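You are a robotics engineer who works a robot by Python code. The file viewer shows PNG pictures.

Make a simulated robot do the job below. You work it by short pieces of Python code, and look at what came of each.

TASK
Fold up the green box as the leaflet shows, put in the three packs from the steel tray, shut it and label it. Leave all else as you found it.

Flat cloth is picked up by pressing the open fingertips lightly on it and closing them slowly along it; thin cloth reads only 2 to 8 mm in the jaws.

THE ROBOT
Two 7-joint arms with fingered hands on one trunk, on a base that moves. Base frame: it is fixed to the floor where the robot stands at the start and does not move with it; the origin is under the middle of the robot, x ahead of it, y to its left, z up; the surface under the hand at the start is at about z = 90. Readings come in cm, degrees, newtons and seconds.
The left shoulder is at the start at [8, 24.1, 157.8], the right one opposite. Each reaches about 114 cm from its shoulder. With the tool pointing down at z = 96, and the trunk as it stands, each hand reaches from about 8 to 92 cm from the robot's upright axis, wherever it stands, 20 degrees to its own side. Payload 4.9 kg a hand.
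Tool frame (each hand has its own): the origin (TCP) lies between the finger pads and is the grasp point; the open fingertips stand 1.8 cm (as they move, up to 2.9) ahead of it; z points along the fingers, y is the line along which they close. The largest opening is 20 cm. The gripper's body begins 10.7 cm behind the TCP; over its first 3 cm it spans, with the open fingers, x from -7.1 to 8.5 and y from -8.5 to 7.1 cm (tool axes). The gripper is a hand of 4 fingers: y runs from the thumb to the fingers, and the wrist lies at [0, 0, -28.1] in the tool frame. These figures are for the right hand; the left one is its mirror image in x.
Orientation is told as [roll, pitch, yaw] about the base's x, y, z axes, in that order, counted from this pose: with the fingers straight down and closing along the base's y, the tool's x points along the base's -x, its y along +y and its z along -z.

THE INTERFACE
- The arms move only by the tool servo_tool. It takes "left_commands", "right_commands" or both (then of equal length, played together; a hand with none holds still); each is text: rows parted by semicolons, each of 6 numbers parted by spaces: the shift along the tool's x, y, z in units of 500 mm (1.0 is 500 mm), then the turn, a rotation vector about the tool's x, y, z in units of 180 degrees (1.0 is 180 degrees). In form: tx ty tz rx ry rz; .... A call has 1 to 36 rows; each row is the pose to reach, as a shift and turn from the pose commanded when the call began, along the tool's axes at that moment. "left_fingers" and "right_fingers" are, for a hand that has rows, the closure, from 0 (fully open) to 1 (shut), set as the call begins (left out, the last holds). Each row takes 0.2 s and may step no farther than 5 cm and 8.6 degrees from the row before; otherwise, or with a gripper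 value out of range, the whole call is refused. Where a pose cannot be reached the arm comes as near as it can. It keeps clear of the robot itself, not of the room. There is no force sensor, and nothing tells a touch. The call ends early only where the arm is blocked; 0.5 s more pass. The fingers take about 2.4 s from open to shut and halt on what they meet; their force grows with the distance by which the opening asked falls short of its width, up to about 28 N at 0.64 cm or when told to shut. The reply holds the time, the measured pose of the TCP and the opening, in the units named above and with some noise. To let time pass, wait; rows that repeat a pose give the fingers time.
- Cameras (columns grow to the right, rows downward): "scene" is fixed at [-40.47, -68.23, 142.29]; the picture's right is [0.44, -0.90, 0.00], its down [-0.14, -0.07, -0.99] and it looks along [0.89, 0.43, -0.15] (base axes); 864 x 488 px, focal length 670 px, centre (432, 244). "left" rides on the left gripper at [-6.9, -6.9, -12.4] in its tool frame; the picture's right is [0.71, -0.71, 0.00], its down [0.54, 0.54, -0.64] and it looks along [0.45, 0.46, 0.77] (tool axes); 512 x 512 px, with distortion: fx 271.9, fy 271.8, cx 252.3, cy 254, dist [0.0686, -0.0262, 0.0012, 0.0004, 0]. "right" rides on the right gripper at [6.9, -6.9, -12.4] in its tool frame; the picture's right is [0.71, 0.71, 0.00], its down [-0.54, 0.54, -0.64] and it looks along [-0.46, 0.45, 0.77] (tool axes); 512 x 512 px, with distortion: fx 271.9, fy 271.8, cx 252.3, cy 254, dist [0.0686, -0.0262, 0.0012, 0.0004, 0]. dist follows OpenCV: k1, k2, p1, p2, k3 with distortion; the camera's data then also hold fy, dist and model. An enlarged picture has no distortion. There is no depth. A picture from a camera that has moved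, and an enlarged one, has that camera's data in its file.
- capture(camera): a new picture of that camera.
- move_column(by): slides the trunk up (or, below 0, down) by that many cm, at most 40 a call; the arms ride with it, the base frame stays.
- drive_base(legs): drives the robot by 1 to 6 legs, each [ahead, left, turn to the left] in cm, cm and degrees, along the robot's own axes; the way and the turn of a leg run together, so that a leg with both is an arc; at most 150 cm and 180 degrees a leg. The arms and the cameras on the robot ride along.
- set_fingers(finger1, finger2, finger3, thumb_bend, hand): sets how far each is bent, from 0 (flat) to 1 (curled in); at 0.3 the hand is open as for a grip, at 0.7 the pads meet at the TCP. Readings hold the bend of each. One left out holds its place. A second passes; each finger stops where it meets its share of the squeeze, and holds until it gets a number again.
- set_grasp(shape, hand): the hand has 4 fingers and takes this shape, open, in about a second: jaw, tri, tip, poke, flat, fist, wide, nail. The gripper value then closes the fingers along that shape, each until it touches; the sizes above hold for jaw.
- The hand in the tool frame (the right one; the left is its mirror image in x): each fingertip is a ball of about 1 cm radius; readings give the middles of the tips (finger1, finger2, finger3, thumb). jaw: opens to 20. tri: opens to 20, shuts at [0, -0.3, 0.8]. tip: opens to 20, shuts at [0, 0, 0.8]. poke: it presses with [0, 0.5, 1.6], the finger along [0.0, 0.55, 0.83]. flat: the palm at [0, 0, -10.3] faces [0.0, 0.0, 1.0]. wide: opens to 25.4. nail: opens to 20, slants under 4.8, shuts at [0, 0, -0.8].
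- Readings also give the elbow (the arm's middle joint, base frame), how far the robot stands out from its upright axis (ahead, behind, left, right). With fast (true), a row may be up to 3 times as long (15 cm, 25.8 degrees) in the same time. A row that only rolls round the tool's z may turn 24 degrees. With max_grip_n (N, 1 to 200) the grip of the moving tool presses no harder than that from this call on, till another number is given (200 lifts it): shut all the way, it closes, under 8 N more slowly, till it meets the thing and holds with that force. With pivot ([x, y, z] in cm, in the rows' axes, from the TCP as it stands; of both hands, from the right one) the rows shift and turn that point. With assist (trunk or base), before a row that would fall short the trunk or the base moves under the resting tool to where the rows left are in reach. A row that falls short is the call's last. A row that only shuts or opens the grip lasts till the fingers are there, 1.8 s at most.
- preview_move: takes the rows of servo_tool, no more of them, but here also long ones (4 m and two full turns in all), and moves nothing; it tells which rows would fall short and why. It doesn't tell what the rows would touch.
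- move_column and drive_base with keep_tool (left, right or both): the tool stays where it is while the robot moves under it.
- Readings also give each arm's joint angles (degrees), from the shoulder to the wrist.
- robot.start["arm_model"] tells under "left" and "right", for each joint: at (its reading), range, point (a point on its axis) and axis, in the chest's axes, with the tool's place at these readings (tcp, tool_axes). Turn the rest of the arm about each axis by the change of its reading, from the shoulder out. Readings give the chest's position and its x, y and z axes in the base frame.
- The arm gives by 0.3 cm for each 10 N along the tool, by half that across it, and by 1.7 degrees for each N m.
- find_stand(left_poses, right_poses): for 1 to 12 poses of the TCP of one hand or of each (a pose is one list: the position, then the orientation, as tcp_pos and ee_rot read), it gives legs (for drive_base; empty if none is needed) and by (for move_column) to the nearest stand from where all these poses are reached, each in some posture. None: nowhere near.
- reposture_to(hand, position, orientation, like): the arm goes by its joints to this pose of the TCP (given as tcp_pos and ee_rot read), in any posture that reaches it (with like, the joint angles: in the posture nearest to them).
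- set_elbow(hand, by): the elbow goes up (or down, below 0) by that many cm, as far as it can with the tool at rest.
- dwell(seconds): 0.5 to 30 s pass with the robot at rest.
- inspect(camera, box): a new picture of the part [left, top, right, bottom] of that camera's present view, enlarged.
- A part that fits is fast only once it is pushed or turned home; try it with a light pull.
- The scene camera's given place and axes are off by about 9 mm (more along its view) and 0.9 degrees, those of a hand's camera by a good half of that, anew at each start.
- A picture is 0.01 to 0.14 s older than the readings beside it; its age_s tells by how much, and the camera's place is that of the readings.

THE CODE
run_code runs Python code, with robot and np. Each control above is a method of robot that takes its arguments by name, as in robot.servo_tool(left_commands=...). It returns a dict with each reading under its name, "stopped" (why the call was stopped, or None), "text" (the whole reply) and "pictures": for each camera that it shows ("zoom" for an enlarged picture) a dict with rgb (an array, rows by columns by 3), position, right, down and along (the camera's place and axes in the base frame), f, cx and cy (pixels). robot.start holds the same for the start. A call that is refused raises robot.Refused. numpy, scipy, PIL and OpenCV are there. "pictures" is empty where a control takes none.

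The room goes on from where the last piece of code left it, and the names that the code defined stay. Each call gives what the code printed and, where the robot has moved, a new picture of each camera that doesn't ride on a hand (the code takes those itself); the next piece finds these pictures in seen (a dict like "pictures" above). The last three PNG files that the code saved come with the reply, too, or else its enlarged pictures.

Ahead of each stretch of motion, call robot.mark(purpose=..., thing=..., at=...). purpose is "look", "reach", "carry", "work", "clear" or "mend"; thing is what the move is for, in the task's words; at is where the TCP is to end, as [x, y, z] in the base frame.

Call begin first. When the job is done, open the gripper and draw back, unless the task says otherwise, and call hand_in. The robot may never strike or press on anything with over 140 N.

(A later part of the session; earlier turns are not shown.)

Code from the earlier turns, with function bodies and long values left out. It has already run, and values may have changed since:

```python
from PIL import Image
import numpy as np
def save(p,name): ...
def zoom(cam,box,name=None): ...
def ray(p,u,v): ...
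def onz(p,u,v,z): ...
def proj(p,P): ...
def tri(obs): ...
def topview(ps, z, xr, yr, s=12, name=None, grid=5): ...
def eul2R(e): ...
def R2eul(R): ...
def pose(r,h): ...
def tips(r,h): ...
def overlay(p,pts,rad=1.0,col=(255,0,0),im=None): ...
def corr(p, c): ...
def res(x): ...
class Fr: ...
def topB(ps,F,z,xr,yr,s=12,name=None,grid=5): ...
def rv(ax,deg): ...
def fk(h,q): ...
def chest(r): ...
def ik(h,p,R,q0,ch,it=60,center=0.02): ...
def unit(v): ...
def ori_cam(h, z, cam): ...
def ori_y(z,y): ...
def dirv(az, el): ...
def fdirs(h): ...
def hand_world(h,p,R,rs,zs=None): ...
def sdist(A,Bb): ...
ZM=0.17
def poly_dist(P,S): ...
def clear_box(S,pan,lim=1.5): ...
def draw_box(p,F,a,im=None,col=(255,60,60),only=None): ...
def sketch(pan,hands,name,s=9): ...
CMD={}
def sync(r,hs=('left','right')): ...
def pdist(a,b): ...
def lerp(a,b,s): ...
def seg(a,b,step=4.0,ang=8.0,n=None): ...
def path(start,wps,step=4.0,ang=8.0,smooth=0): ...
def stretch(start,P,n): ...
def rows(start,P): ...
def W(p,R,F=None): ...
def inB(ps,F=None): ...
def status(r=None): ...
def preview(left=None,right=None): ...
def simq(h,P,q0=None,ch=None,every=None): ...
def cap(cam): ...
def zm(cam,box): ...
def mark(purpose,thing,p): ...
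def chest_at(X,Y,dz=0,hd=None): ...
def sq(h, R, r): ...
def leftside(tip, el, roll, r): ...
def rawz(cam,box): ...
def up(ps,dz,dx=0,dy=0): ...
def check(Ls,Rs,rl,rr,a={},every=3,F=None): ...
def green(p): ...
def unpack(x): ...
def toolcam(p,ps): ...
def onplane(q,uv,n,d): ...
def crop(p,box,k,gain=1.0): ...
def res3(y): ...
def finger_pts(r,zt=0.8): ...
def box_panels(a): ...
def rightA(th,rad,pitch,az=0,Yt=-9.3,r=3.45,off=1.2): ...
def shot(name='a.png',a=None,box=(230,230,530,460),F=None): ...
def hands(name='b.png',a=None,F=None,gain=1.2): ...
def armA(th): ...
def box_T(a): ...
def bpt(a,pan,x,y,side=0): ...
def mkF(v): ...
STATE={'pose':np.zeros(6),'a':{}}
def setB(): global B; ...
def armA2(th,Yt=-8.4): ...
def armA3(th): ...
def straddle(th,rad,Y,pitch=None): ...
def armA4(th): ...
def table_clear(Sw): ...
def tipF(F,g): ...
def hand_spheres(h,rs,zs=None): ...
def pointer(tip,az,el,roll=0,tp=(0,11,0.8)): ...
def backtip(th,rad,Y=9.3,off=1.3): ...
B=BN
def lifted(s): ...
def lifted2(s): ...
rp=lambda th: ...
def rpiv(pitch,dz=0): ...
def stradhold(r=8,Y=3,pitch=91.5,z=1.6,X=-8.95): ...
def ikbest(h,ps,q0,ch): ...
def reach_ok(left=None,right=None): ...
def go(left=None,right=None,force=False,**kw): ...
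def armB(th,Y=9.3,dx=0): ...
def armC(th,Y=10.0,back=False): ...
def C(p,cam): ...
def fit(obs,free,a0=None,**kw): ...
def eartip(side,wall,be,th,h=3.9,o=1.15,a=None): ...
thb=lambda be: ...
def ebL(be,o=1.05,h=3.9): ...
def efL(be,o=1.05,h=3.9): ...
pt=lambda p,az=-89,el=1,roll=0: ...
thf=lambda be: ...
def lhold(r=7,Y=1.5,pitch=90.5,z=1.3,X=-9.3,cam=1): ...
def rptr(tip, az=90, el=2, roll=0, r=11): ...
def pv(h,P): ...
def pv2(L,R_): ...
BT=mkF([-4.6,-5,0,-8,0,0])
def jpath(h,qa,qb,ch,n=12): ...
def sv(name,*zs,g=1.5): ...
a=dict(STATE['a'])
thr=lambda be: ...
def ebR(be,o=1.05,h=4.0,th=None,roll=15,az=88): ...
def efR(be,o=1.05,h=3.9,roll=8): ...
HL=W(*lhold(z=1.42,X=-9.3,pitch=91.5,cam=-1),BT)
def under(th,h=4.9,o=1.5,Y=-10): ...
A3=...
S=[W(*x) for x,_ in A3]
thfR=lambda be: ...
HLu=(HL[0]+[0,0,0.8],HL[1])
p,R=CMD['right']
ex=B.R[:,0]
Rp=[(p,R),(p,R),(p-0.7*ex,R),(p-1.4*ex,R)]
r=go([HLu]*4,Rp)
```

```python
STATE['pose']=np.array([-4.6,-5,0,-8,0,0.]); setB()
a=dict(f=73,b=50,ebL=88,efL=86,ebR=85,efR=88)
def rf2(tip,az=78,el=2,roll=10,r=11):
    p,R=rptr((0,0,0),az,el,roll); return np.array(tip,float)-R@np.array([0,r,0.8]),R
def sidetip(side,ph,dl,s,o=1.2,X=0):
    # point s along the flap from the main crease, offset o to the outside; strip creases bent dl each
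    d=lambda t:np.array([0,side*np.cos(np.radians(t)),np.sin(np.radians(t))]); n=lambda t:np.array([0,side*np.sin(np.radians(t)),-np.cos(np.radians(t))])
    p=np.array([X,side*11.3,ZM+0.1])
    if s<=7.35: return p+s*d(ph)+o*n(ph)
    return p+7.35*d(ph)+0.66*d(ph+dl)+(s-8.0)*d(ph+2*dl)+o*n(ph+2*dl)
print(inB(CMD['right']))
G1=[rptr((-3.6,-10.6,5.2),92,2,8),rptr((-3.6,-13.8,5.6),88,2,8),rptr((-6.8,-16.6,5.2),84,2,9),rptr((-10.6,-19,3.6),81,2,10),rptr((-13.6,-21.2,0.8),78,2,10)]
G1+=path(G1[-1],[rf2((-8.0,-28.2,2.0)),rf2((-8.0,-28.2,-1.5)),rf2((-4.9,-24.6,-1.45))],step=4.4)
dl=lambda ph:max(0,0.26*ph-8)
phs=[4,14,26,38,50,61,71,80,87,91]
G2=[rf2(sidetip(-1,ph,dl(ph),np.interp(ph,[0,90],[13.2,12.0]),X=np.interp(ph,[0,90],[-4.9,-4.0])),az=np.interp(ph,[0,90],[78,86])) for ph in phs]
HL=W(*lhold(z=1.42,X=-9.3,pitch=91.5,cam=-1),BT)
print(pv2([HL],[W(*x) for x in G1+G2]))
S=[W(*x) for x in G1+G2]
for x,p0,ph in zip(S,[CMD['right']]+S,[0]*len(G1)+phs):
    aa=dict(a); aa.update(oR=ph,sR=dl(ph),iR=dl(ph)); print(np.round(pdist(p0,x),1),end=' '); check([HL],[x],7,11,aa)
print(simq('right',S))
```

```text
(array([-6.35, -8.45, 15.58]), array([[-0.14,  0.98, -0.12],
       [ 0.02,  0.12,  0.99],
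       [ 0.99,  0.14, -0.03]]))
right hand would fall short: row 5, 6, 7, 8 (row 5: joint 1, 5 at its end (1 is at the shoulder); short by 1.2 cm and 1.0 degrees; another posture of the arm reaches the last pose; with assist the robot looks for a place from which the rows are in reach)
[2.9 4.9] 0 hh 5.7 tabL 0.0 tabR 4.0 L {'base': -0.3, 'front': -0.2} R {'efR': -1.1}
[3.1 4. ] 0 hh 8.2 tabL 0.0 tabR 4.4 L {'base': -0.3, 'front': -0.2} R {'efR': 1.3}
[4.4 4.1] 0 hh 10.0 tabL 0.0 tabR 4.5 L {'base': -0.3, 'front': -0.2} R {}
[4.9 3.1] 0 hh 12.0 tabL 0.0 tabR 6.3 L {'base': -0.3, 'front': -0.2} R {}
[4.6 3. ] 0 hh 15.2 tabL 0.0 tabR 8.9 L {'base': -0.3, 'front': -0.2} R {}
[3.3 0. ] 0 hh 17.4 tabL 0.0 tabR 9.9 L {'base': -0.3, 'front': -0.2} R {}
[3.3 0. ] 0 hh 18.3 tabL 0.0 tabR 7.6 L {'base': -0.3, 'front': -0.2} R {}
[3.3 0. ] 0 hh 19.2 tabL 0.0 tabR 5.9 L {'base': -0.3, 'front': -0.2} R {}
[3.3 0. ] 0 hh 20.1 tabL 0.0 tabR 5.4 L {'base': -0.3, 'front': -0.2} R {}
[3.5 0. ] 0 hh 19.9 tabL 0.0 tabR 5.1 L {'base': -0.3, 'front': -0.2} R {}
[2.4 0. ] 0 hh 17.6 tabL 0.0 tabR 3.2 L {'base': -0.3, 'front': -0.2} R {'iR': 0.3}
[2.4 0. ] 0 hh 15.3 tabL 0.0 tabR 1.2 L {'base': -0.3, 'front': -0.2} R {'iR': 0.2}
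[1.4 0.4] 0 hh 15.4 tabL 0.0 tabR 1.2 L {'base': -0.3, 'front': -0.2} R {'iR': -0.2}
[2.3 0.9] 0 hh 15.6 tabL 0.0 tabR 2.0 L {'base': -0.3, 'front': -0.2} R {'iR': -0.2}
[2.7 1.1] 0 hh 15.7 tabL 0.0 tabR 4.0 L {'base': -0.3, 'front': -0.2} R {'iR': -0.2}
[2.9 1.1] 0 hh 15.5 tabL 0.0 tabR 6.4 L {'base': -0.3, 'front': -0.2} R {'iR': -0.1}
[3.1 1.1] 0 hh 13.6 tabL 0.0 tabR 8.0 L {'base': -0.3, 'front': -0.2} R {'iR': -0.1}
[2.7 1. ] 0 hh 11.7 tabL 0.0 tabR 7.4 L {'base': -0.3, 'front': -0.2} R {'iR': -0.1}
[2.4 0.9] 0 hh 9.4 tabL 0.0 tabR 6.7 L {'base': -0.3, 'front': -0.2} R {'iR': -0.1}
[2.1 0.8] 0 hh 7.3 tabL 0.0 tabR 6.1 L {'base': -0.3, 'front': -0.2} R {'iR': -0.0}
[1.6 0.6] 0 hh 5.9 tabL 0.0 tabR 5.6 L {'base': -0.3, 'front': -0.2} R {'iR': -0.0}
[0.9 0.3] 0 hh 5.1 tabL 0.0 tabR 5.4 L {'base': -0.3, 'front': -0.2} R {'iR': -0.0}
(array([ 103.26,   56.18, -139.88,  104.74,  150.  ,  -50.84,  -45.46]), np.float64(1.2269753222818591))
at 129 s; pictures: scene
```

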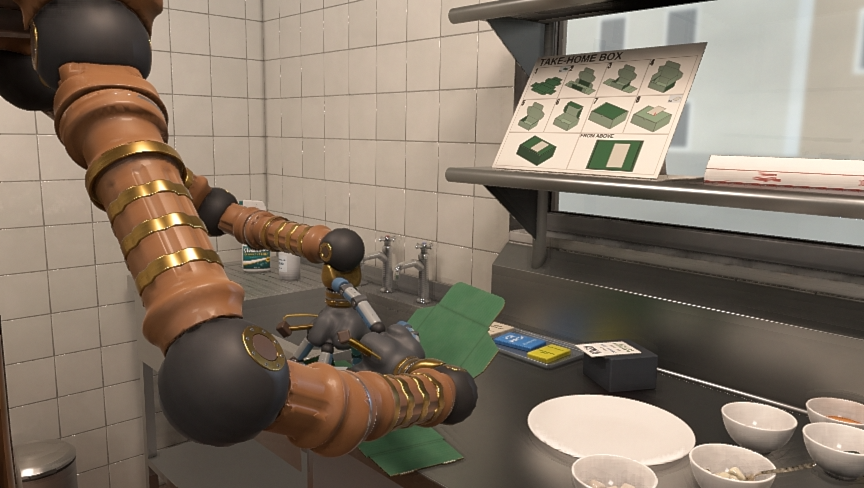

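```python
def mkG(az0,el,roll,azE=86):
    G1=[rptr((-3.6,-10.6,5.2),92,2,8),rptr((-3.6,-13.8,5.6),87,2,8)]
    G1+=path(G1[-1],[rf2((-0.5,-24,14.5),az=(az0+87)/2,el=el/2,roll=roll),rf2((-6.5,-27.5,5.5),az0,el,roll),rf2((-8.2,-28.0,2.0),az0,el,roll),rf2((-8.2,-28.0,-1.5),az0,el,roll),rf2((-4.9,-24.6,-1.45),az0,el,roll)],step=4.4)
    G2=[rf2(sidetip(-1,ph,dl(ph),np.interp(ph,[0,90],[13.2,12.0]),X=np.interp(ph,[0,90],[-4.9,-4.0])),np.interp(ph,[0,90],[az0,azE]),el,roll) for ph in phs]
    return G1,G2
for az0 in (78,68,58):
  for el in (2,-8,10):
    G1,G2=mkG(az0,el,10,min(86,az0+14)); print(az0,el,len(G1),pv2([HL],[W(*x) for x in G1+G2])[:150])
```

```text
78 2 12 right hand would fall short: row 8 (row 8: joint 1, 5 at its end (1 is at the shoulder); short by 1.3 cm and 1.0 degrees; another posture of the arm r
78 -8 12 right hand would fall short: row 8, 9 (row 8: joint 1, 5 at its end (1 is at the shoulder); short by 3.7 cm and 3.0 degrees; another posture of the ar
78 10 12 right hand would fall short: row 9, 10 (row 9: joint 1, 3, 5 at its end (1 is at the shoulder); short by 2.1 cm and 0.0 degrees; another posture of th
68 2 12 right hand would fall short: row 6, 7, 8, 9, 10, 11, 12, 13, 14, 15, 16, 17 (row 6: joint 1, 5 at its end (1 is at the shoulder); short by 2.4 cm and 
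68 -8 12 right hand would fall short: row 6, 7, 8, 9, 10, 11, 12, 13, 14, 15, 16, 17, 18 (row 6: joint 1, 5 at its end (1 is at the shoulder); short by 3.6 cm 
68 10 12 right hand would fall short: row 6, 7, 8, 9, 10, 11, 12, 13, 14, 15 (row 6: joint 1, 5 at its end (1 is at the shoulder); short by 0.9 cm and 1.0 degr
58 2 12 right hand would fall short: row 5, 6, 7, 8, 9, 10, 11, 12, 13, 14, 15, 16, 17, 18, 19, 20, 21, 22 (row 5: joint 1, 5 at its end (1 is at the shoulder
58 -8 12 right hand would fall short: row 5, 6, 7, 8, 9, 10, 11, 12, 13, 14, 15, 16, 17, 18, 19, 20, 21, 22 (row 5: joint 1, 5 at its end (1 is at the shoulder
58 10 12 right hand would fall short: row 5, 6, 7, 8, 9, 10, 11, 12, 13, 14, 15, 16, 17, 18, 19, 20, 21, 22 (row 5: joint 1, 5 at its end (1 is at the shoulder
at 129 s; pictures: scene
```

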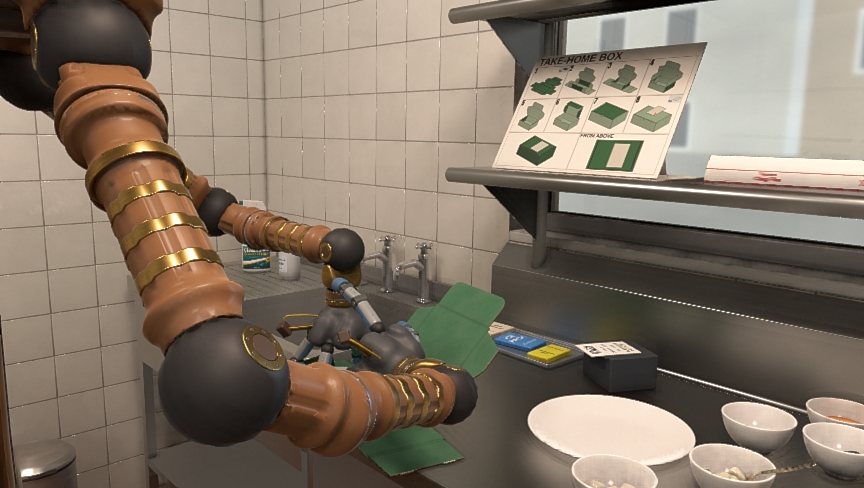

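```python
for az0 in (86,92,98):
  for el in (2,-4):
    G1,G2=mkG(az0,el,10,az0); print(az0,el,len(G1),pv2([HL],[W(*x) for x in G1+G2])[:150])
G1,G2=mkG(92,2,10,92); S=[W(*x) for x in G1+G2]
for x,p0,ph in zip(S,[CMD['right']]+S,[0]*len(G1)+phs):
    aa=dict(a); aa.update(oR=ph,sR=dl(ph),iR=dl(ph)); print(np.round(pdist(p0,x),1),end=' '); check([HL],[x],7,11,aa)
```

```text
86 2 12 every row is in reach
86 -4 12 every row is in reach
92 2 12 every row is in reach
92 -4 12 every row is in reach
98 2 13 every row is in reach
98 -4 13 every row is in reach
[2.9 4.9] 0 hh 5.7 tabL 0.0 tabR 4.0 L {'base': -0.3, 'front': -0.2} R {'efR': -1.1}
[3.1 5. ] 0 hh 8.2 tabL 0.0 tabR 4.4 L {'base': -0.3, 'front': -0.2} R {'efR': 1.3}
[4.3 1.1] 0 hh 11.2 tabL 0.0 tabR 3.3 L {'base': -0.3, 'front': -0.2} R {}
[4.3 1.1] 0 hh 14.1 tabL 0.0 tabR 3.8 L {'base': -0.3, 'front': -0.2} R {}
[4.3 1.1] 0 hh 17.5 tabL 0.0 tabR 5.7 L {'base': -0.3, 'front': -0.2} R {}
[3.8 0.9] 0 hh 18.6 tabL 0.0 tabR 7.8 L {'base': -0.3, 'front': -0.2} R {}
[3.8 0.9] 0 hh 19.7 tabL 0.0 tabR 7.7 L {'base': -0.3, 'front': -0.2} R {}
[3.8 0.9] 0 hh 20.5 tabL 0.0 tabR 6.0 L {'base': -0.3, 'front': -0.2} R {}
[3.9 0. ] 0 hh 21.3 tabL 0.0 tabR 5.6 L {'base': -0.3, 'front': -0.2} R {}
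[3.5 0. ] 0 hh 22.2 tabL 0.0 tabR 5.3 L {'base': -0.3, 'front': -0.2} R {'iR': 1.5}
[2.4 0. ] 0 hh 20.5 tabL 0.0 tabR 3.2 L {'base': -0.3, 'front': -0.2} R {'iR': 0.3}
[2.4 0. ] 0 hh 18.4 tabL 0.0 tabR 1.2 L {'base': -0.3, 'front': -0.2} R {'iR': 0.2}
[1.4 0. ] 0 hh 18.3 tabL 0.0 tabR 1.2 L {'base': -0.3, 'front': -0.2} R {'iR': -0.2}
[2.3 0. ] 0 hh 18.3 tabL 0.0 tabR 2.0 L {'base': -0.3, 'front': -0.2} R {'iR': -0.2}
[2.7 0. ] 0 hh 17.1 tabL 0.0 tabR 4.0 L {'base': -0.3, 'front': -0.2} R {'iR': -0.2}
[3. 0.] 0 hh 15.5 tabL 0.0 tabR 6.4 L {'base': -0.3, 'front': -0.2} R {'iR': -0.1}
[3.2 0. ] 0 hh 13.6 tabL 0.0 tabR 8.4 L {'base': -0.3, 'front': -0.2} R {'iR': -0.1}
[2.9 0. ] 0 hh 11.8 tabL 0.0 tabR 7.7 L {'base': -0.3, 'front': -0.2} R {'iR': -0.1}
[2.6 0. ] 0 hh 9.9 tabL 0.0 tabR 7.0 L {'base': -0.3, 'front': -0.2} R {'iR': -0.1}
[2.3 0. ] 0 hh 7.9 tabL 0.0 tabR 6.3 L {'base': -0.3, 'front': -0.2} R {'iR': -0.0}
[1.7 0. ] 0 hh 6.3 tabL 0.0 tabR 5.8 L {'base': -0.3, 'front': -0.2} R {'iR': -0.0}
[1. 0.] 0 hh 5.5 tabL 0.0 tabR 5.6 L {'base': -0.3, 'front': -0.2} R {'iR': -0.0}
at 129 s; pictures: scene
```

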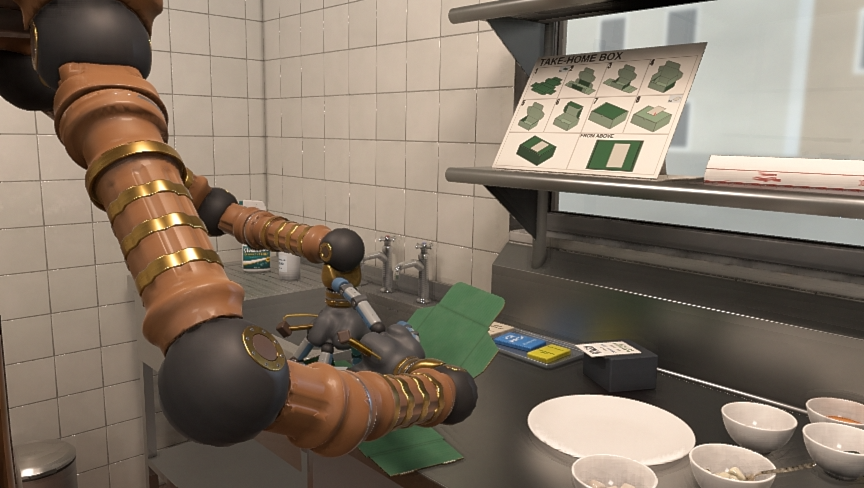

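```python
G1=[rptr((-3.6,-10.6,5.2),96,2,8),rptr((-3.7,-13.8,5.7),95,2,8)]
G1+=path(G1[-1],[rf2((-0.5,-24,15),93,2,10),rf2((-6.5,-27.6,5.8),92,2,10),rf2((-7.8,-28.6,2.0),92,2,10),rf2((-7.8,-28.6,-1.6),92,2,10),rf2((-4.9,-24.6,-1.5),92,2,10)],step=4.5)
Rp=[CMD['right']]+[W(*x) for x in G1]
mark('reach','green box: right side flap',Rp[-1][0])
r=go([HL],Rp)
print(np.round(B.b(tips(r,'left')),1)); print(np.round(B.b(tips(r,'right')),1))
ps=hands('b.png',a); z=shot('c.png',a,(250,250,560,488))
```

```text
left B [-4.49  1.58  2.46] err [-0.16  0.08  0.37] [-0.   -0.93 -0.2 ] w 12.01 q [23.5, 53.8, -100.4, 101.5, 52.9, -88.7, 28.1] bend [0.46, 0.46, 0.46, 0.46]
right B [-15.72 -25.72  -3.45] err [-0.02  0.12 -0.07] [-0.03  0.2   0.02] w 19.88 q [100.2, 46.9, -130.4, 66.0, 144.4, -84.9, -55.2] bend [0.3, 0.3, 0.3, 0.3]
t 133.1 stopped None
[[-9.4 -3.3  1.7]
 [ 0.3 -3.4  1.5]
 [ 0.5  6.5  1.7]
 [-9.4  6.6  1.7]]
[[-17.6 -24.6   7.2]
 [ -5.  -24.4  -1.7]
 [-13.9 -25.3 -14.3]
 [-26.6 -25.4  -5.4]]
at 133 s; pictures: scene, b.png, c.png
```

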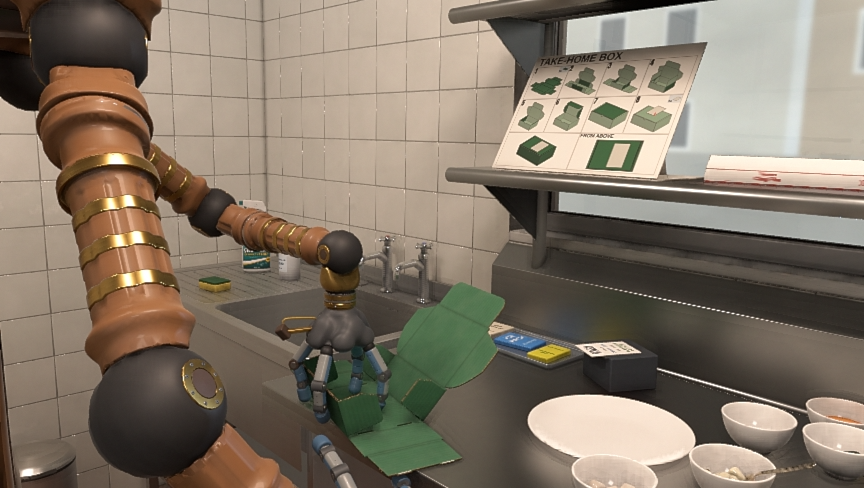

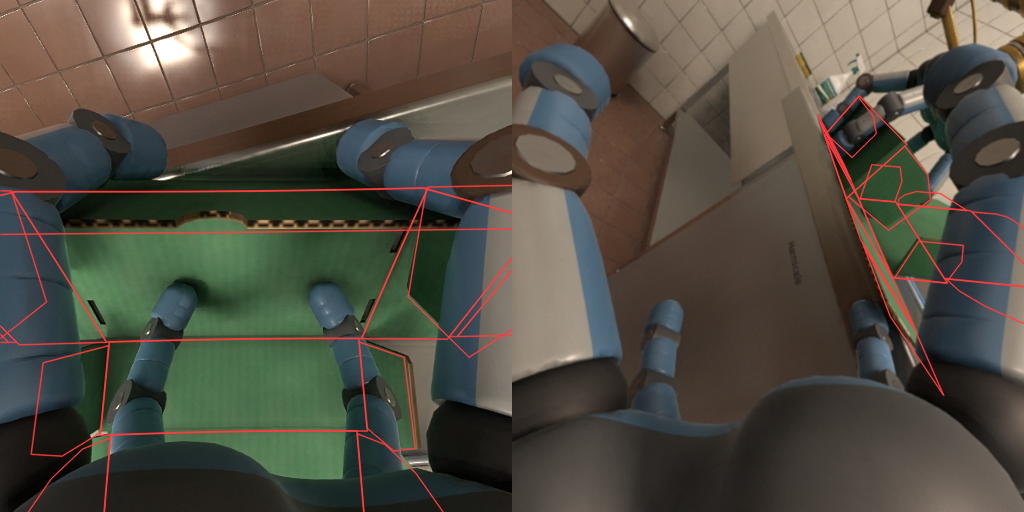

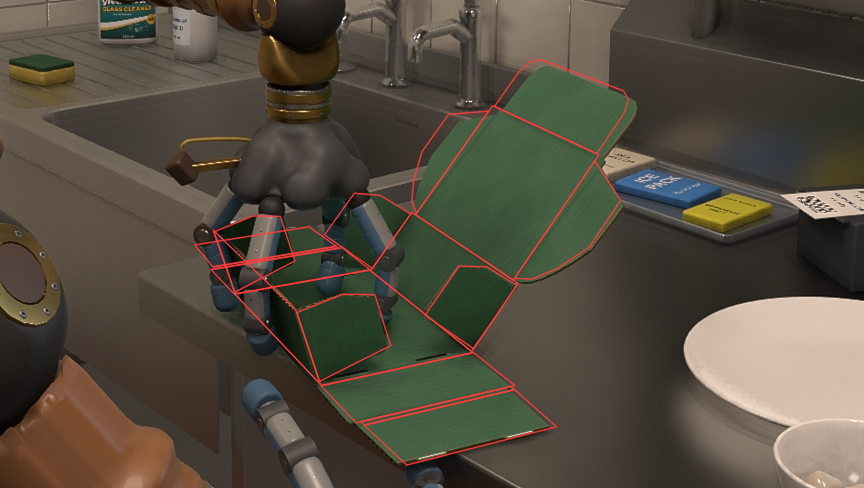

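```python
HL2=(HL[0]+[0,0,-0.15],HL[1])
Rp=[W(*x) for x in G2]
mark('work','green box: fold the right side wall up',Rp[-1][0])
r=go([HL2],Rp)
print(np.round(B.b(tips(r,'left')),1)); print(np.round(B.b(tips(r,'right')),1))
a.update(oR=90,sR=15,iR=15)
ps=hands('b.png',a); z=shot('c.png',a,(250,250,560,488))
```

```text
left B [-4.49  1.59  2.43] err [-0.16  0.09  0.49] [-0.07 -1.29 -0.2 ] w 12.01 q [23.6, 53.7, -100.5, 101.6, 52.5, -88.5, 28.2] bend [0.46, 0.46, 0.46, 0.46]
right B [-14.93 -11.28  10.45] err [-0.13 -0.18  0.05] [ 0.04  0.19 -0.48] w 19.94 q [104.9, 53.2, -135.2, 102.3, 141.8, -60.0, -38.3] bend [0.3, 0.29, 0.3, 0.3]
t 135.6 stopped None
[[-9.4 -3.3  1.7]
 [ 0.3 -3.4  1.6]
 [ 0.5  6.5  1.7]
 [-9.4  6.6  1.6]]
[[-16.8 -10.2  21.1]
 [ -4.  -10.1  12.4]
 [-13.1 -10.9  -0.4]
 [-25.8 -10.9   8.5]]
at 136 s; pictures: scene, b.png, c.png
```

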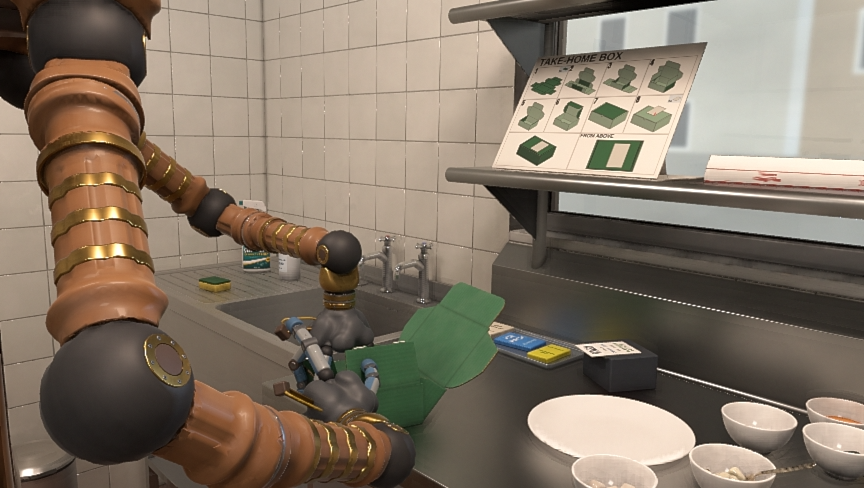

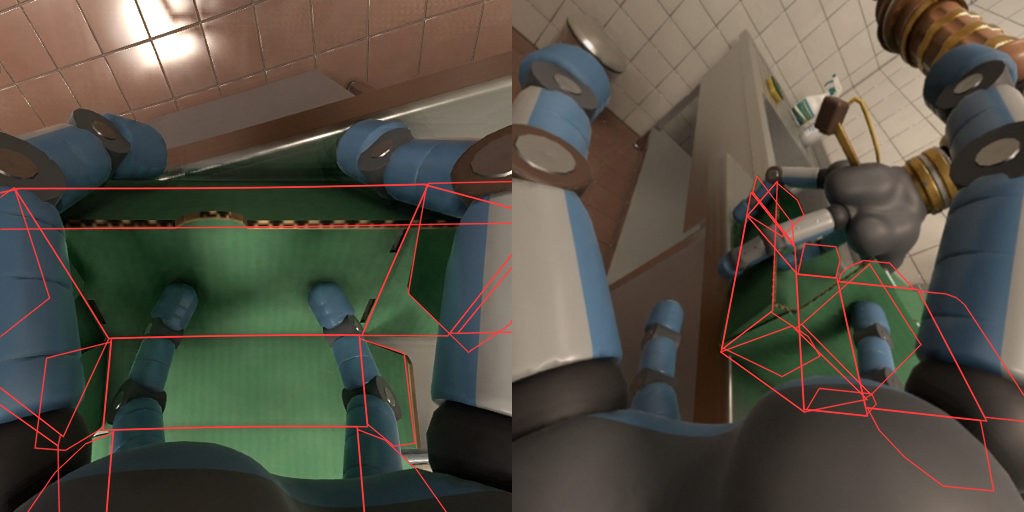

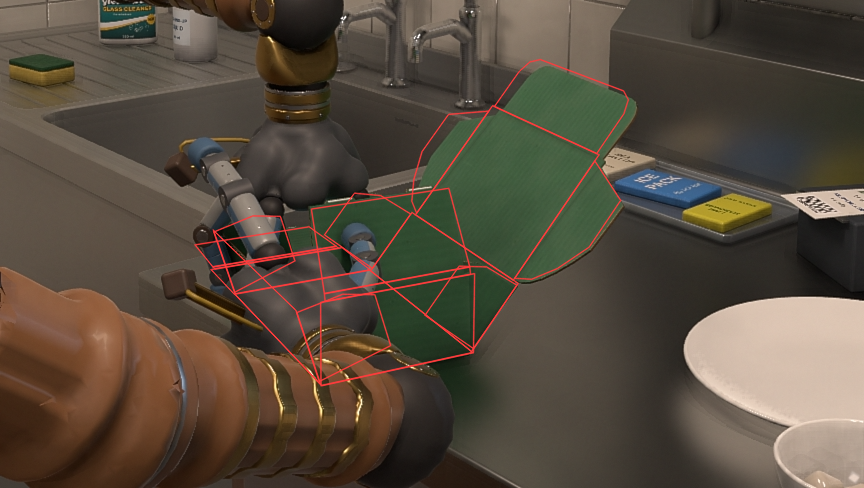

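```python
zR=zm('right',(190,230,420,460)); 
im=np.clip(zR['rgb']*2.0,0,255).astype(np.uint8)
Image.fromarray(np.hstack([im,draw_box(zR,B,a,im.copy())])).save('a.png')
zS=zm('scene',(330,325,490,435)); Image.fromarray(np.clip(zS['rgb']*1.6,0,255).astype(np.uint8)).save('b.png')
```

```text
at 136 s; pictures: a.png, b.png
```

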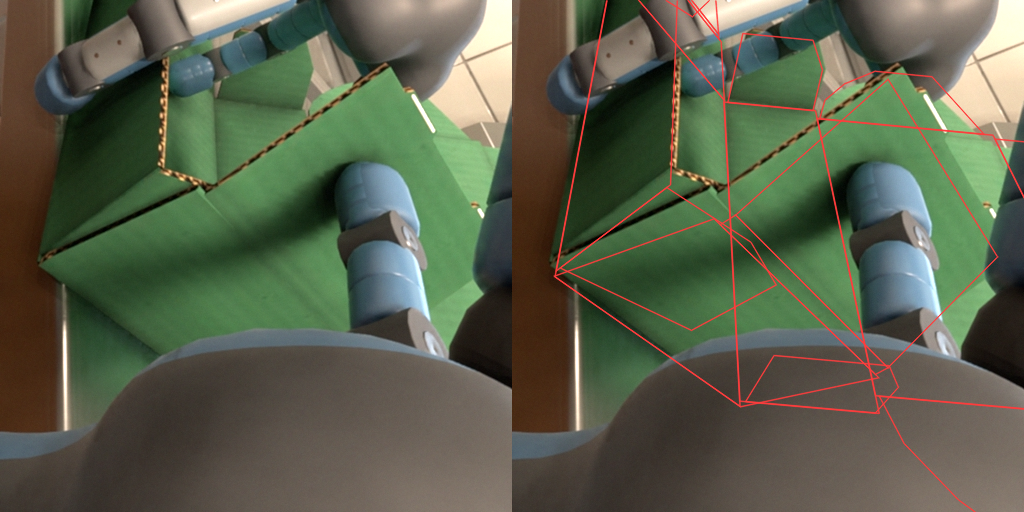

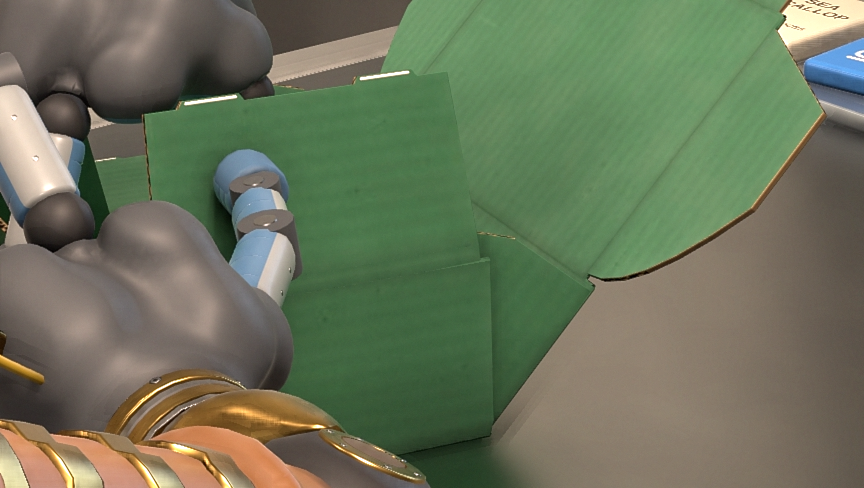

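```python
obs=[(zR,(40,262),'oR',-7.2,-11.3,-1),(zR,(198,190),'oR',-7.2,-18.4,-1),(zR,(388,66),'iR',-6.5,-26.2,-1),(zS,(144,114),'iR',-6.5,-26.2,-1),(zS,(447,73),'iR',6.5,-26.2,-1),(zS,(489,260),'oR',7.2,-18.4,-1),(zS,(492,435),'oR',7.2,-11.3,-1),(zS,(824,116),'dR',25.2,-16.4,1),(zS,(594,286),'ebR',14.2,-11,-1),(zR,(162,168),'efR',-14.2,-11,-1)]
F,af=fit(obs,['oR','iR','b','f','l'],dict(a,sR=3,iR=3,oR=98))
I3=np.eye(3)
for rs in (11,8.4,4,1,'curl','flat','hook'):
    S=hand_world('right',np.zeros(3),I3,[rs,11,11,11]); m=(np.abs(S[:,1])<0.01)
    S0_=hand_world('right',np.zeros(3),I3,[11,11,11,11])
    print(rs,np.round(S[m][:,[0,2,3]],1).tolist()[:14])
print(np.round(S[-16:],1))
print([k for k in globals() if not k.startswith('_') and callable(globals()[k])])
```

```text
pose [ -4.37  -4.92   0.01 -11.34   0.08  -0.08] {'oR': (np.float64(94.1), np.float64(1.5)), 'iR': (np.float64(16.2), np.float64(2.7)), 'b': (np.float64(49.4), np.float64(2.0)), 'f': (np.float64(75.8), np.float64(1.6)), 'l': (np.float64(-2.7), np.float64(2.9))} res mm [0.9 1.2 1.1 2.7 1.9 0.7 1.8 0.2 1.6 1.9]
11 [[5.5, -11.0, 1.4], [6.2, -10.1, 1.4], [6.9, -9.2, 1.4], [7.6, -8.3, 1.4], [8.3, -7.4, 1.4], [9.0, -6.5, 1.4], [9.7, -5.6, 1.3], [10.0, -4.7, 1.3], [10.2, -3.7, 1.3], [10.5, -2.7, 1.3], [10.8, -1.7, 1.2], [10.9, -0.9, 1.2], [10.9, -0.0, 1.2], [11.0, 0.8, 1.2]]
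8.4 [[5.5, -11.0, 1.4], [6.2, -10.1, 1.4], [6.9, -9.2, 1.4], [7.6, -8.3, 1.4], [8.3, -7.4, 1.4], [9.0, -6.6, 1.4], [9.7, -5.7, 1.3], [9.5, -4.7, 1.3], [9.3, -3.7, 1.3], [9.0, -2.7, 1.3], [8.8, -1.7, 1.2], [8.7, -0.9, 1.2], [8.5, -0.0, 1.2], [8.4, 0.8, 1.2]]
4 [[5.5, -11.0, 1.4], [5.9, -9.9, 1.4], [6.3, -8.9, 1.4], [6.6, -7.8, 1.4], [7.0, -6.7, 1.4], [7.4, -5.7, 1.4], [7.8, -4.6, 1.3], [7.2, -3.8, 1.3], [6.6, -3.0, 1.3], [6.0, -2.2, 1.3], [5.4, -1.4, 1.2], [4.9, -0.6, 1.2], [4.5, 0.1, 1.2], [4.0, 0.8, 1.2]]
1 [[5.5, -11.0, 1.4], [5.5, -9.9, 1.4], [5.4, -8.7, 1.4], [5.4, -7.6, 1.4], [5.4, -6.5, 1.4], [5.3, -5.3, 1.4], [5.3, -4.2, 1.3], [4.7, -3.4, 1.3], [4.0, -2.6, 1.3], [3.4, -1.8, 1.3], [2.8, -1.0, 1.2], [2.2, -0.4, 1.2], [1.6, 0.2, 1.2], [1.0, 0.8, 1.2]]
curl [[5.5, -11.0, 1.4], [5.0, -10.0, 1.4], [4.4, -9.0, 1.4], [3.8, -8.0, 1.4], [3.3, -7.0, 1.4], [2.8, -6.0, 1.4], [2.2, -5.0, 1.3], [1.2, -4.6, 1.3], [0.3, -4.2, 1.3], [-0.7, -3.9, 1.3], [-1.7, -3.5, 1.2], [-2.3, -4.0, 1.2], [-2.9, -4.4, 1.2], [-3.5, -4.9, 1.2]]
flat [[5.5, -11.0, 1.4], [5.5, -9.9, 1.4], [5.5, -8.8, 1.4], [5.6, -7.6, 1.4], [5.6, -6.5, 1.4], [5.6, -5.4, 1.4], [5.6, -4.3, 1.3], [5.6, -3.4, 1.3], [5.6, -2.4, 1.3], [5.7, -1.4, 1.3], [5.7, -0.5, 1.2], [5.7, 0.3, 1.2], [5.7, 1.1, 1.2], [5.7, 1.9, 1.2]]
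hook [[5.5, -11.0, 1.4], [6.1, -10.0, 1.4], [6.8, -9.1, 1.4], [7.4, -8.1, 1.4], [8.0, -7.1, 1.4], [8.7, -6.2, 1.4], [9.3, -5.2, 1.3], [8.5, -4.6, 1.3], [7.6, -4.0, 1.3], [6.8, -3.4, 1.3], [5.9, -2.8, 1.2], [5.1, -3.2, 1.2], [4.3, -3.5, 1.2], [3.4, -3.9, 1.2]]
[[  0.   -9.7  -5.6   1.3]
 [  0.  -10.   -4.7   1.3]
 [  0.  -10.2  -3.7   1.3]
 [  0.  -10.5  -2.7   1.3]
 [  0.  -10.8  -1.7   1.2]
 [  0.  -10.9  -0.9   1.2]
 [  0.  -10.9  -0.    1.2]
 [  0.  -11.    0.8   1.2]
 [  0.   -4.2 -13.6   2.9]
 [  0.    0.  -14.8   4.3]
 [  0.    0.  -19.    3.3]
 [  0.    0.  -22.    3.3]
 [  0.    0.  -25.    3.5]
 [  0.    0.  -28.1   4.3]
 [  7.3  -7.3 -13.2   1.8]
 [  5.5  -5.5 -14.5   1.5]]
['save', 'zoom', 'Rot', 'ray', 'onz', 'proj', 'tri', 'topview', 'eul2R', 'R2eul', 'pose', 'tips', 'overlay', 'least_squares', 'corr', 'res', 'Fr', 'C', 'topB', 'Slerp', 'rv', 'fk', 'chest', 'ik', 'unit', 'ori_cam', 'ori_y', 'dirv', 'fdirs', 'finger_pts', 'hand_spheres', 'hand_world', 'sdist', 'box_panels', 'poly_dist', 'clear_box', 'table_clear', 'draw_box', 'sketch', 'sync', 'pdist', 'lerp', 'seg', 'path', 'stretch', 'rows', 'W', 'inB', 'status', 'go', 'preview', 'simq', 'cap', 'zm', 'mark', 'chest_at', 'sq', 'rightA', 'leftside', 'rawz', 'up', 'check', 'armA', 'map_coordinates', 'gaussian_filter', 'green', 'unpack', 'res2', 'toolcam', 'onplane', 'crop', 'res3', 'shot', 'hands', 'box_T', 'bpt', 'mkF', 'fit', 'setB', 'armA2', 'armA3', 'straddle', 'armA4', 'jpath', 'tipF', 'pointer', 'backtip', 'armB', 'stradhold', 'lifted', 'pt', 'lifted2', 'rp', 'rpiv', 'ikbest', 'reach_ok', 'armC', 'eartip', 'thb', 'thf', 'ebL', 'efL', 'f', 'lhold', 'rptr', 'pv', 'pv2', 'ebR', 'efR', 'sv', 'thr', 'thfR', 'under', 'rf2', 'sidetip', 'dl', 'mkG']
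at 136 s; pictures: none, as the robot has not moved
```

```python
STATE['pose']=np.array([-4.6,-5,0,-8,0,0.]); setB()
a=dict(f=74,b=49,l=-1,ebL=88,efL=86,ebR=86,efR=86,oR=50,sR=7,iR=7)
def r45(L,e,r,X=-0.5,az=90):
    # right hand, square config, camera toward -X; L=(Y,z) of the lower/outer pair of tips
    z=dirv(az,e); R=ori_cam('right',z,dirv(az+90,0)); u=dirv(az,e-90)
    return np.array([X,L[0],L[1]])+u*r/2**.5-z*0.8,R
def lclamp(Y=9.2,z=4.0,el=20,X=1.3,az=-90,roll=0):
    zz=dirv(az,el); x=dirv(az,el-90); R=np.c_[x,np.cross(zz,x),zz]
    R=R if R[0,1]>0 else np.c_[-x,np.cross(zz,-x),zz]
    R=rv(zz,roll)@R
    return np.array([X,Y,z])-zz*0.8,R
p,R=lclamp(); print(np.round(R,2), 'cam',np.round(p+R@np.array([-6.9,-6.9,-12.4]),1), r['left_fingertips'])
print(pdist(CMD['left'],W(*lclamp())), pdist(CMD['right'],W(*r45((-3,1.4),58,3.3))))
def f2pose(tip,e,roll,r,az=91): return rf2(tip,az,e,roll,r)
H1=[f2pose((-3.6,-13.0,12.9),4,14,10.2),f2pose((-3.0,-16.2,12.9),8,19,9.3),f2pose((-2.2,-19.2,12.2),13,24,8.5),f2pose((-1.2,-21.7,11.8),19,29,7.6),f2pose((-0.2,-22.6,13.8),25,34,6.8),f2pose((0.8,-22.0,17.2),32,39,6.0),f2pose((1.6,-20.3,20.0),39,43,5.2),r45((-21,16.2),45,4.3,X=-0.8)]
rs=[10.2,9.3,8.5,7.6,6.8,6.0,5.2,4.3]; phs_=[80,68,56,50,50,50,50,50]
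S=[W(*x) for x in H1]
for x,p0,ph,r_ in zip(S,[CMD['right']]+S,phs_,rs):
    aa=dict(a); aa.update(oR=ph); print(np.round(pdist(p0,x),1),end=' '); check([CMD['left']],[x],7,r_,aa)
H2=path(S[-1],[W(*r45((-10,13.5),52,3.3,X=-0.3)),W(*r45((-4.2,8),57,3.3,X=0)),W(*r45((-3,1.45),58,3.3,X=0))])
LU=[W(*lhold(z=z_,X=x_,Y=y_,pitch=pp,cam=-1)) for z_,x_,y_,pp in((2.8,-9.8,1.5,91),(5.5,-10.7,1.5,90.5),(8.3,-11.1,1.7,90),(10.6,-10.8,3,90))]
LM=path(LU[-1],[W(*lclamp(Y=15,z=14,el=28))],ang=7)
LC=path(LM[-1],[W(*lclamp(Y=14.5,z=4.2)),W(*lclamp())],step=3)
print(len(H2),len(LM),len(LC))
print(pv2([CMD['left']]*4+LU+LM+LC[2::2],S+[S[-1]]*2+H2))
```

```text
[[-0.    1.    0.  ]
 [ 0.34  0.   -0.94]
 [-0.94 -0.   -0.34]] cam [-5.6 19.2 15. ] [[-6.96, 0.0, 0.79], [-0.09, 6.94, 0.86], [6.99, 0.0, 0.71], [0.03, -6.99, 0.79]]
(np.float64(10.420432908521818), np.float64(81.14102792630615)) (np.float64(18.647056224180076), np.float64(64.74653108563953))
[3.3 4.5] 0 hh 8.0 tabL -0.1 tabR 4.6 L {'base': -0.5, 'front': -0.0} R {'iR': -0.5}
[3.9 6.4] 0 hh 10.9 tabL -0.1 tabR 3.5 L {'base': -0.5, 'front': -0.0} R {'iR': -0.0}
[3.9 7.1] 0 hh 13.2 tabL -0.1 tabR 2.3 L {'base': -0.5, 'front': -0.0} R {'iR': 0.2}
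[3.6 7.8] 0 hh 14.9 tabL -0.1 tabR 1.5 L {'base': -0.5, 'front': -0.0} R {'iR': 1.1}
[3.2 7.8] 0 hh 16.2 tabL -0.1 tabR 4.1 L {'base': -0.5, 'front': -0.0} R {}
[4.2 8.6] 0 hh 16.3 tabL -0.1 tabR 8.9 L {'base': -0.5, 'front': -0.0} R {}
[4.  8.1] 0 hh 15.3 tabL -0.1 tabR 13.1 L {'base': -0.5, 'front': -0.0} R {}
[4.2 6.2] 0 hh 12.2 tabL -0.1 tabR 15.0 L {'base': -0.5, 'front': -0.0} R {}
8 11 6
every row is in reach
at 136 s; pictures: scene
```

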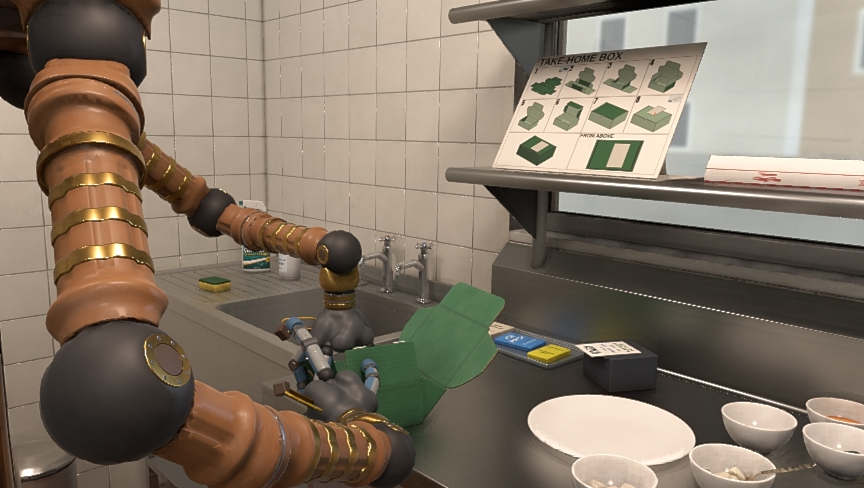

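```python
H1=[f2pose((-3.8,-13.0,12.9),4,14,10.2),f2pose((-3.5,-16.2,13.0),8,19,9.3),f2pose((-3.0,-19.2,12.5),13,24,8.5),f2pose((-2.2,-21.7,12.3),19,29,7.6),f2pose((-0.8,-22.7,14.2),25,34,6.8),f2pose((0.6,-22.1,17.4),31.5,39,6.0),f2pose((1.6,-20.3,20.0),38.5,43,5.2),r45((-21,16.2),45,4.3,X=-0.8)]
S=[W(*x) for x in H1]
mark('clear','green box: let the right side wall settle',S[-1][0])
r=go(None,S,rf=1-2*(3.3-1)/20)
print(np.round(B.b(tips(r,'right')),1))
ps=hands('b.png',a); z=shot('c.png',a,(250,250,560,488))
```

```text
left B [-4.49  1.6   2.47] err [-0.15  0.1   0.53] [-0.   -1.36 -0.2 ] w 12.0 q [23.7, 53.8, -100.5, 102.0, 52.5, -88.8, 28.5] bend [0.46, 0.46, 0.46, 0.46]
right B [ -0.9  -19.41  18.92] err [-0.1  0.   0. ] [ 0.22 -0.04  0.14] w 4.84 q [84.4, 82.7, -116.0, 118.0, 114.5, -43.9, -23.3] bend [0.63, 0.63, 0.63, 0.6]
t 138.4 stopped None
[[ -2.9 -17.6  20. ]
 [  1.2 -17.5  19.9]
 [  1.2 -20.3  17.1]
 [ -3.2 -20.6  16.8]]
at 138 s; pictures: scene, b.png, c.png
```

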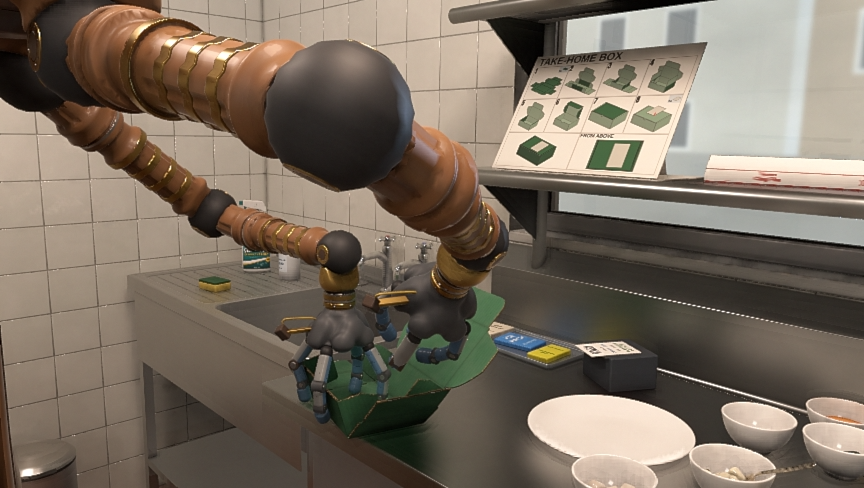

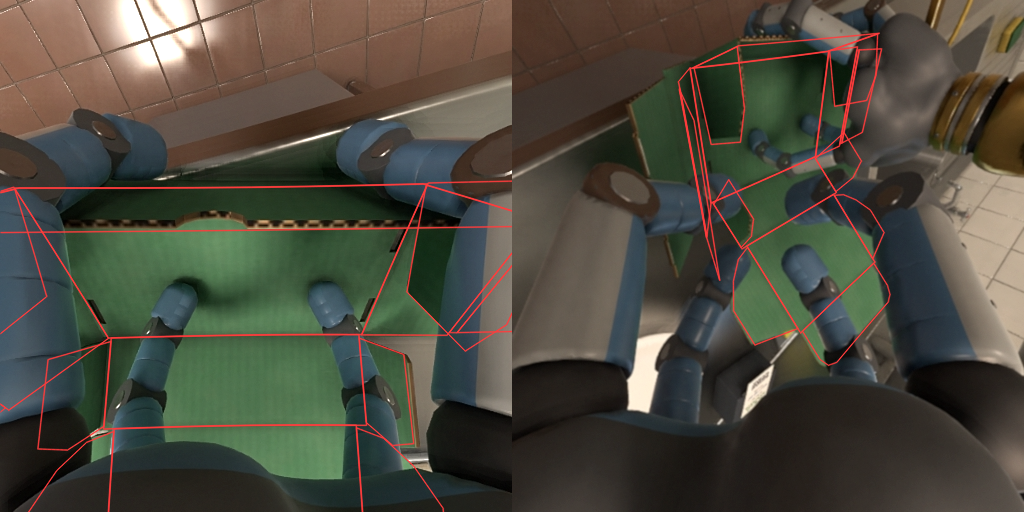

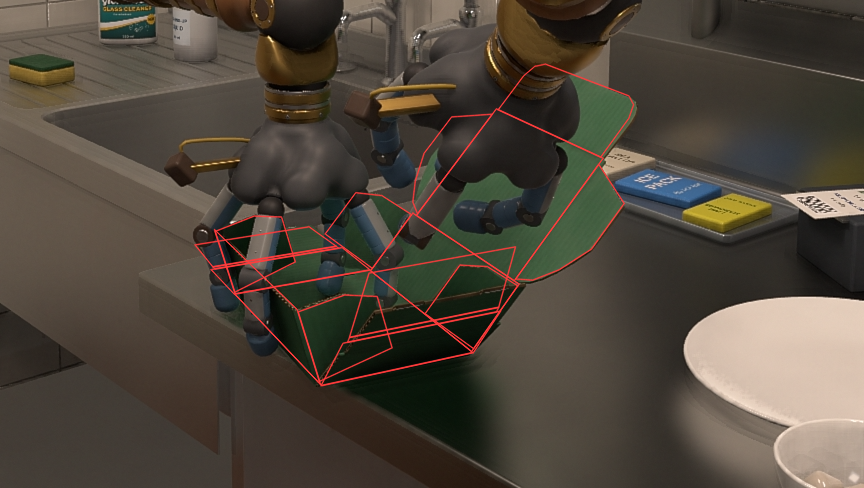

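```python
zR=zm('right',(90,20,340,270)); zS=zm('scene',(315,355,475,445))
sv('a.png',zR,g=2.0); sv('b.png',zS,g=1.8)
```

```text
at 138 s; pictures: a.png, b.png
```

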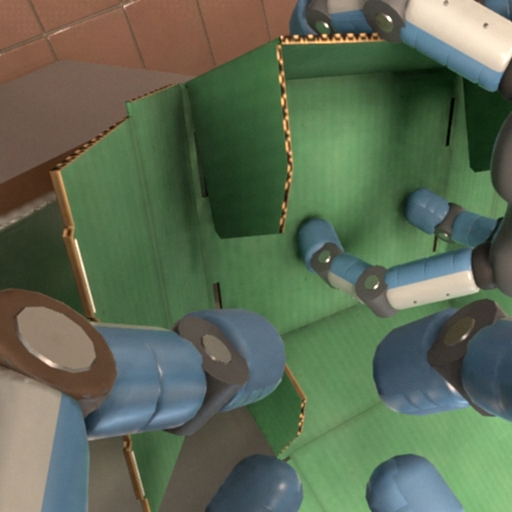

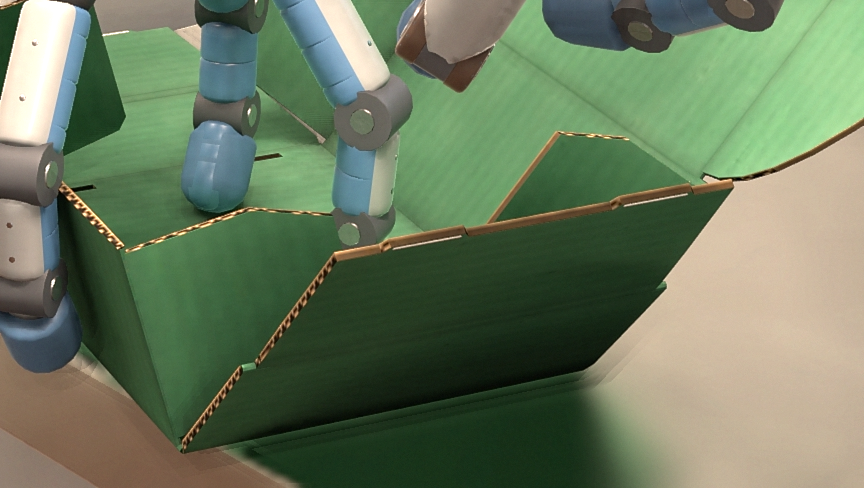

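```python
obs=[(zS,(335,256),'iR',-6.5,-26.2,0),(zS,(732,184),'iR',6.5,-26.2,0),(zS,(241,369),'oR',-7.2,-18.4,0),(zS,(666,286),'oR',7.2,-18.4,0),(zS,(183,447),'oR',-7.2,-11.3,0),(zS,(558,133),'ebR',12.5,-17.6,0),(zS,(268,157),'base',3.75,10.6,1),(zS,(124,250),'efR',-14.2,-11,0),
(zR,(55,171),'iR',-6.5,-26.2,0),(zR,(128,103),'oR',-7.2,-18.4,0),(zR,(282,232),'efR',-12.5,-17.6,0),(zR,(220,237),'efR',-7.4,-17.6,0),(zR,(451,121),'base',-3.75,10.6,1),(zR,(303,400),'ebR',12.5,-17.6,0),(zR,(280,40),'efR',-14.2,-11,0)]
F,af=fit(obs,['oR','iR','b','f','efR','ebR'],dict(a,sR=0,iR=3,oR=40))
setB(); a=dict(STATE['a'])
ps=hands('b.png',a)
```

```text
pose [-4.78 -5.08  0.04 -9.52  0.02  0.02] {'oR': (np.float64(42.2), np.float64(0.7)), 'iR': (np.float64(3.5), np.float64(1.2)), 'b': (np.float64(47.5), np.float64(0.8)), 'f': (np.float64(73.9), np.float64(0.9)), 'efR': (np.float64(87.0), np.float64(1.3)), 'ebR': (np.float64(85.1), np.float64(1.5))} res mm [0.8 0.4 0.4 0.8 1.3 0.4 7.2 1.6 1.2 0.6 0.4 1.5 3.5 0.4 0.8]
at 138 s; pictures: b.png
```

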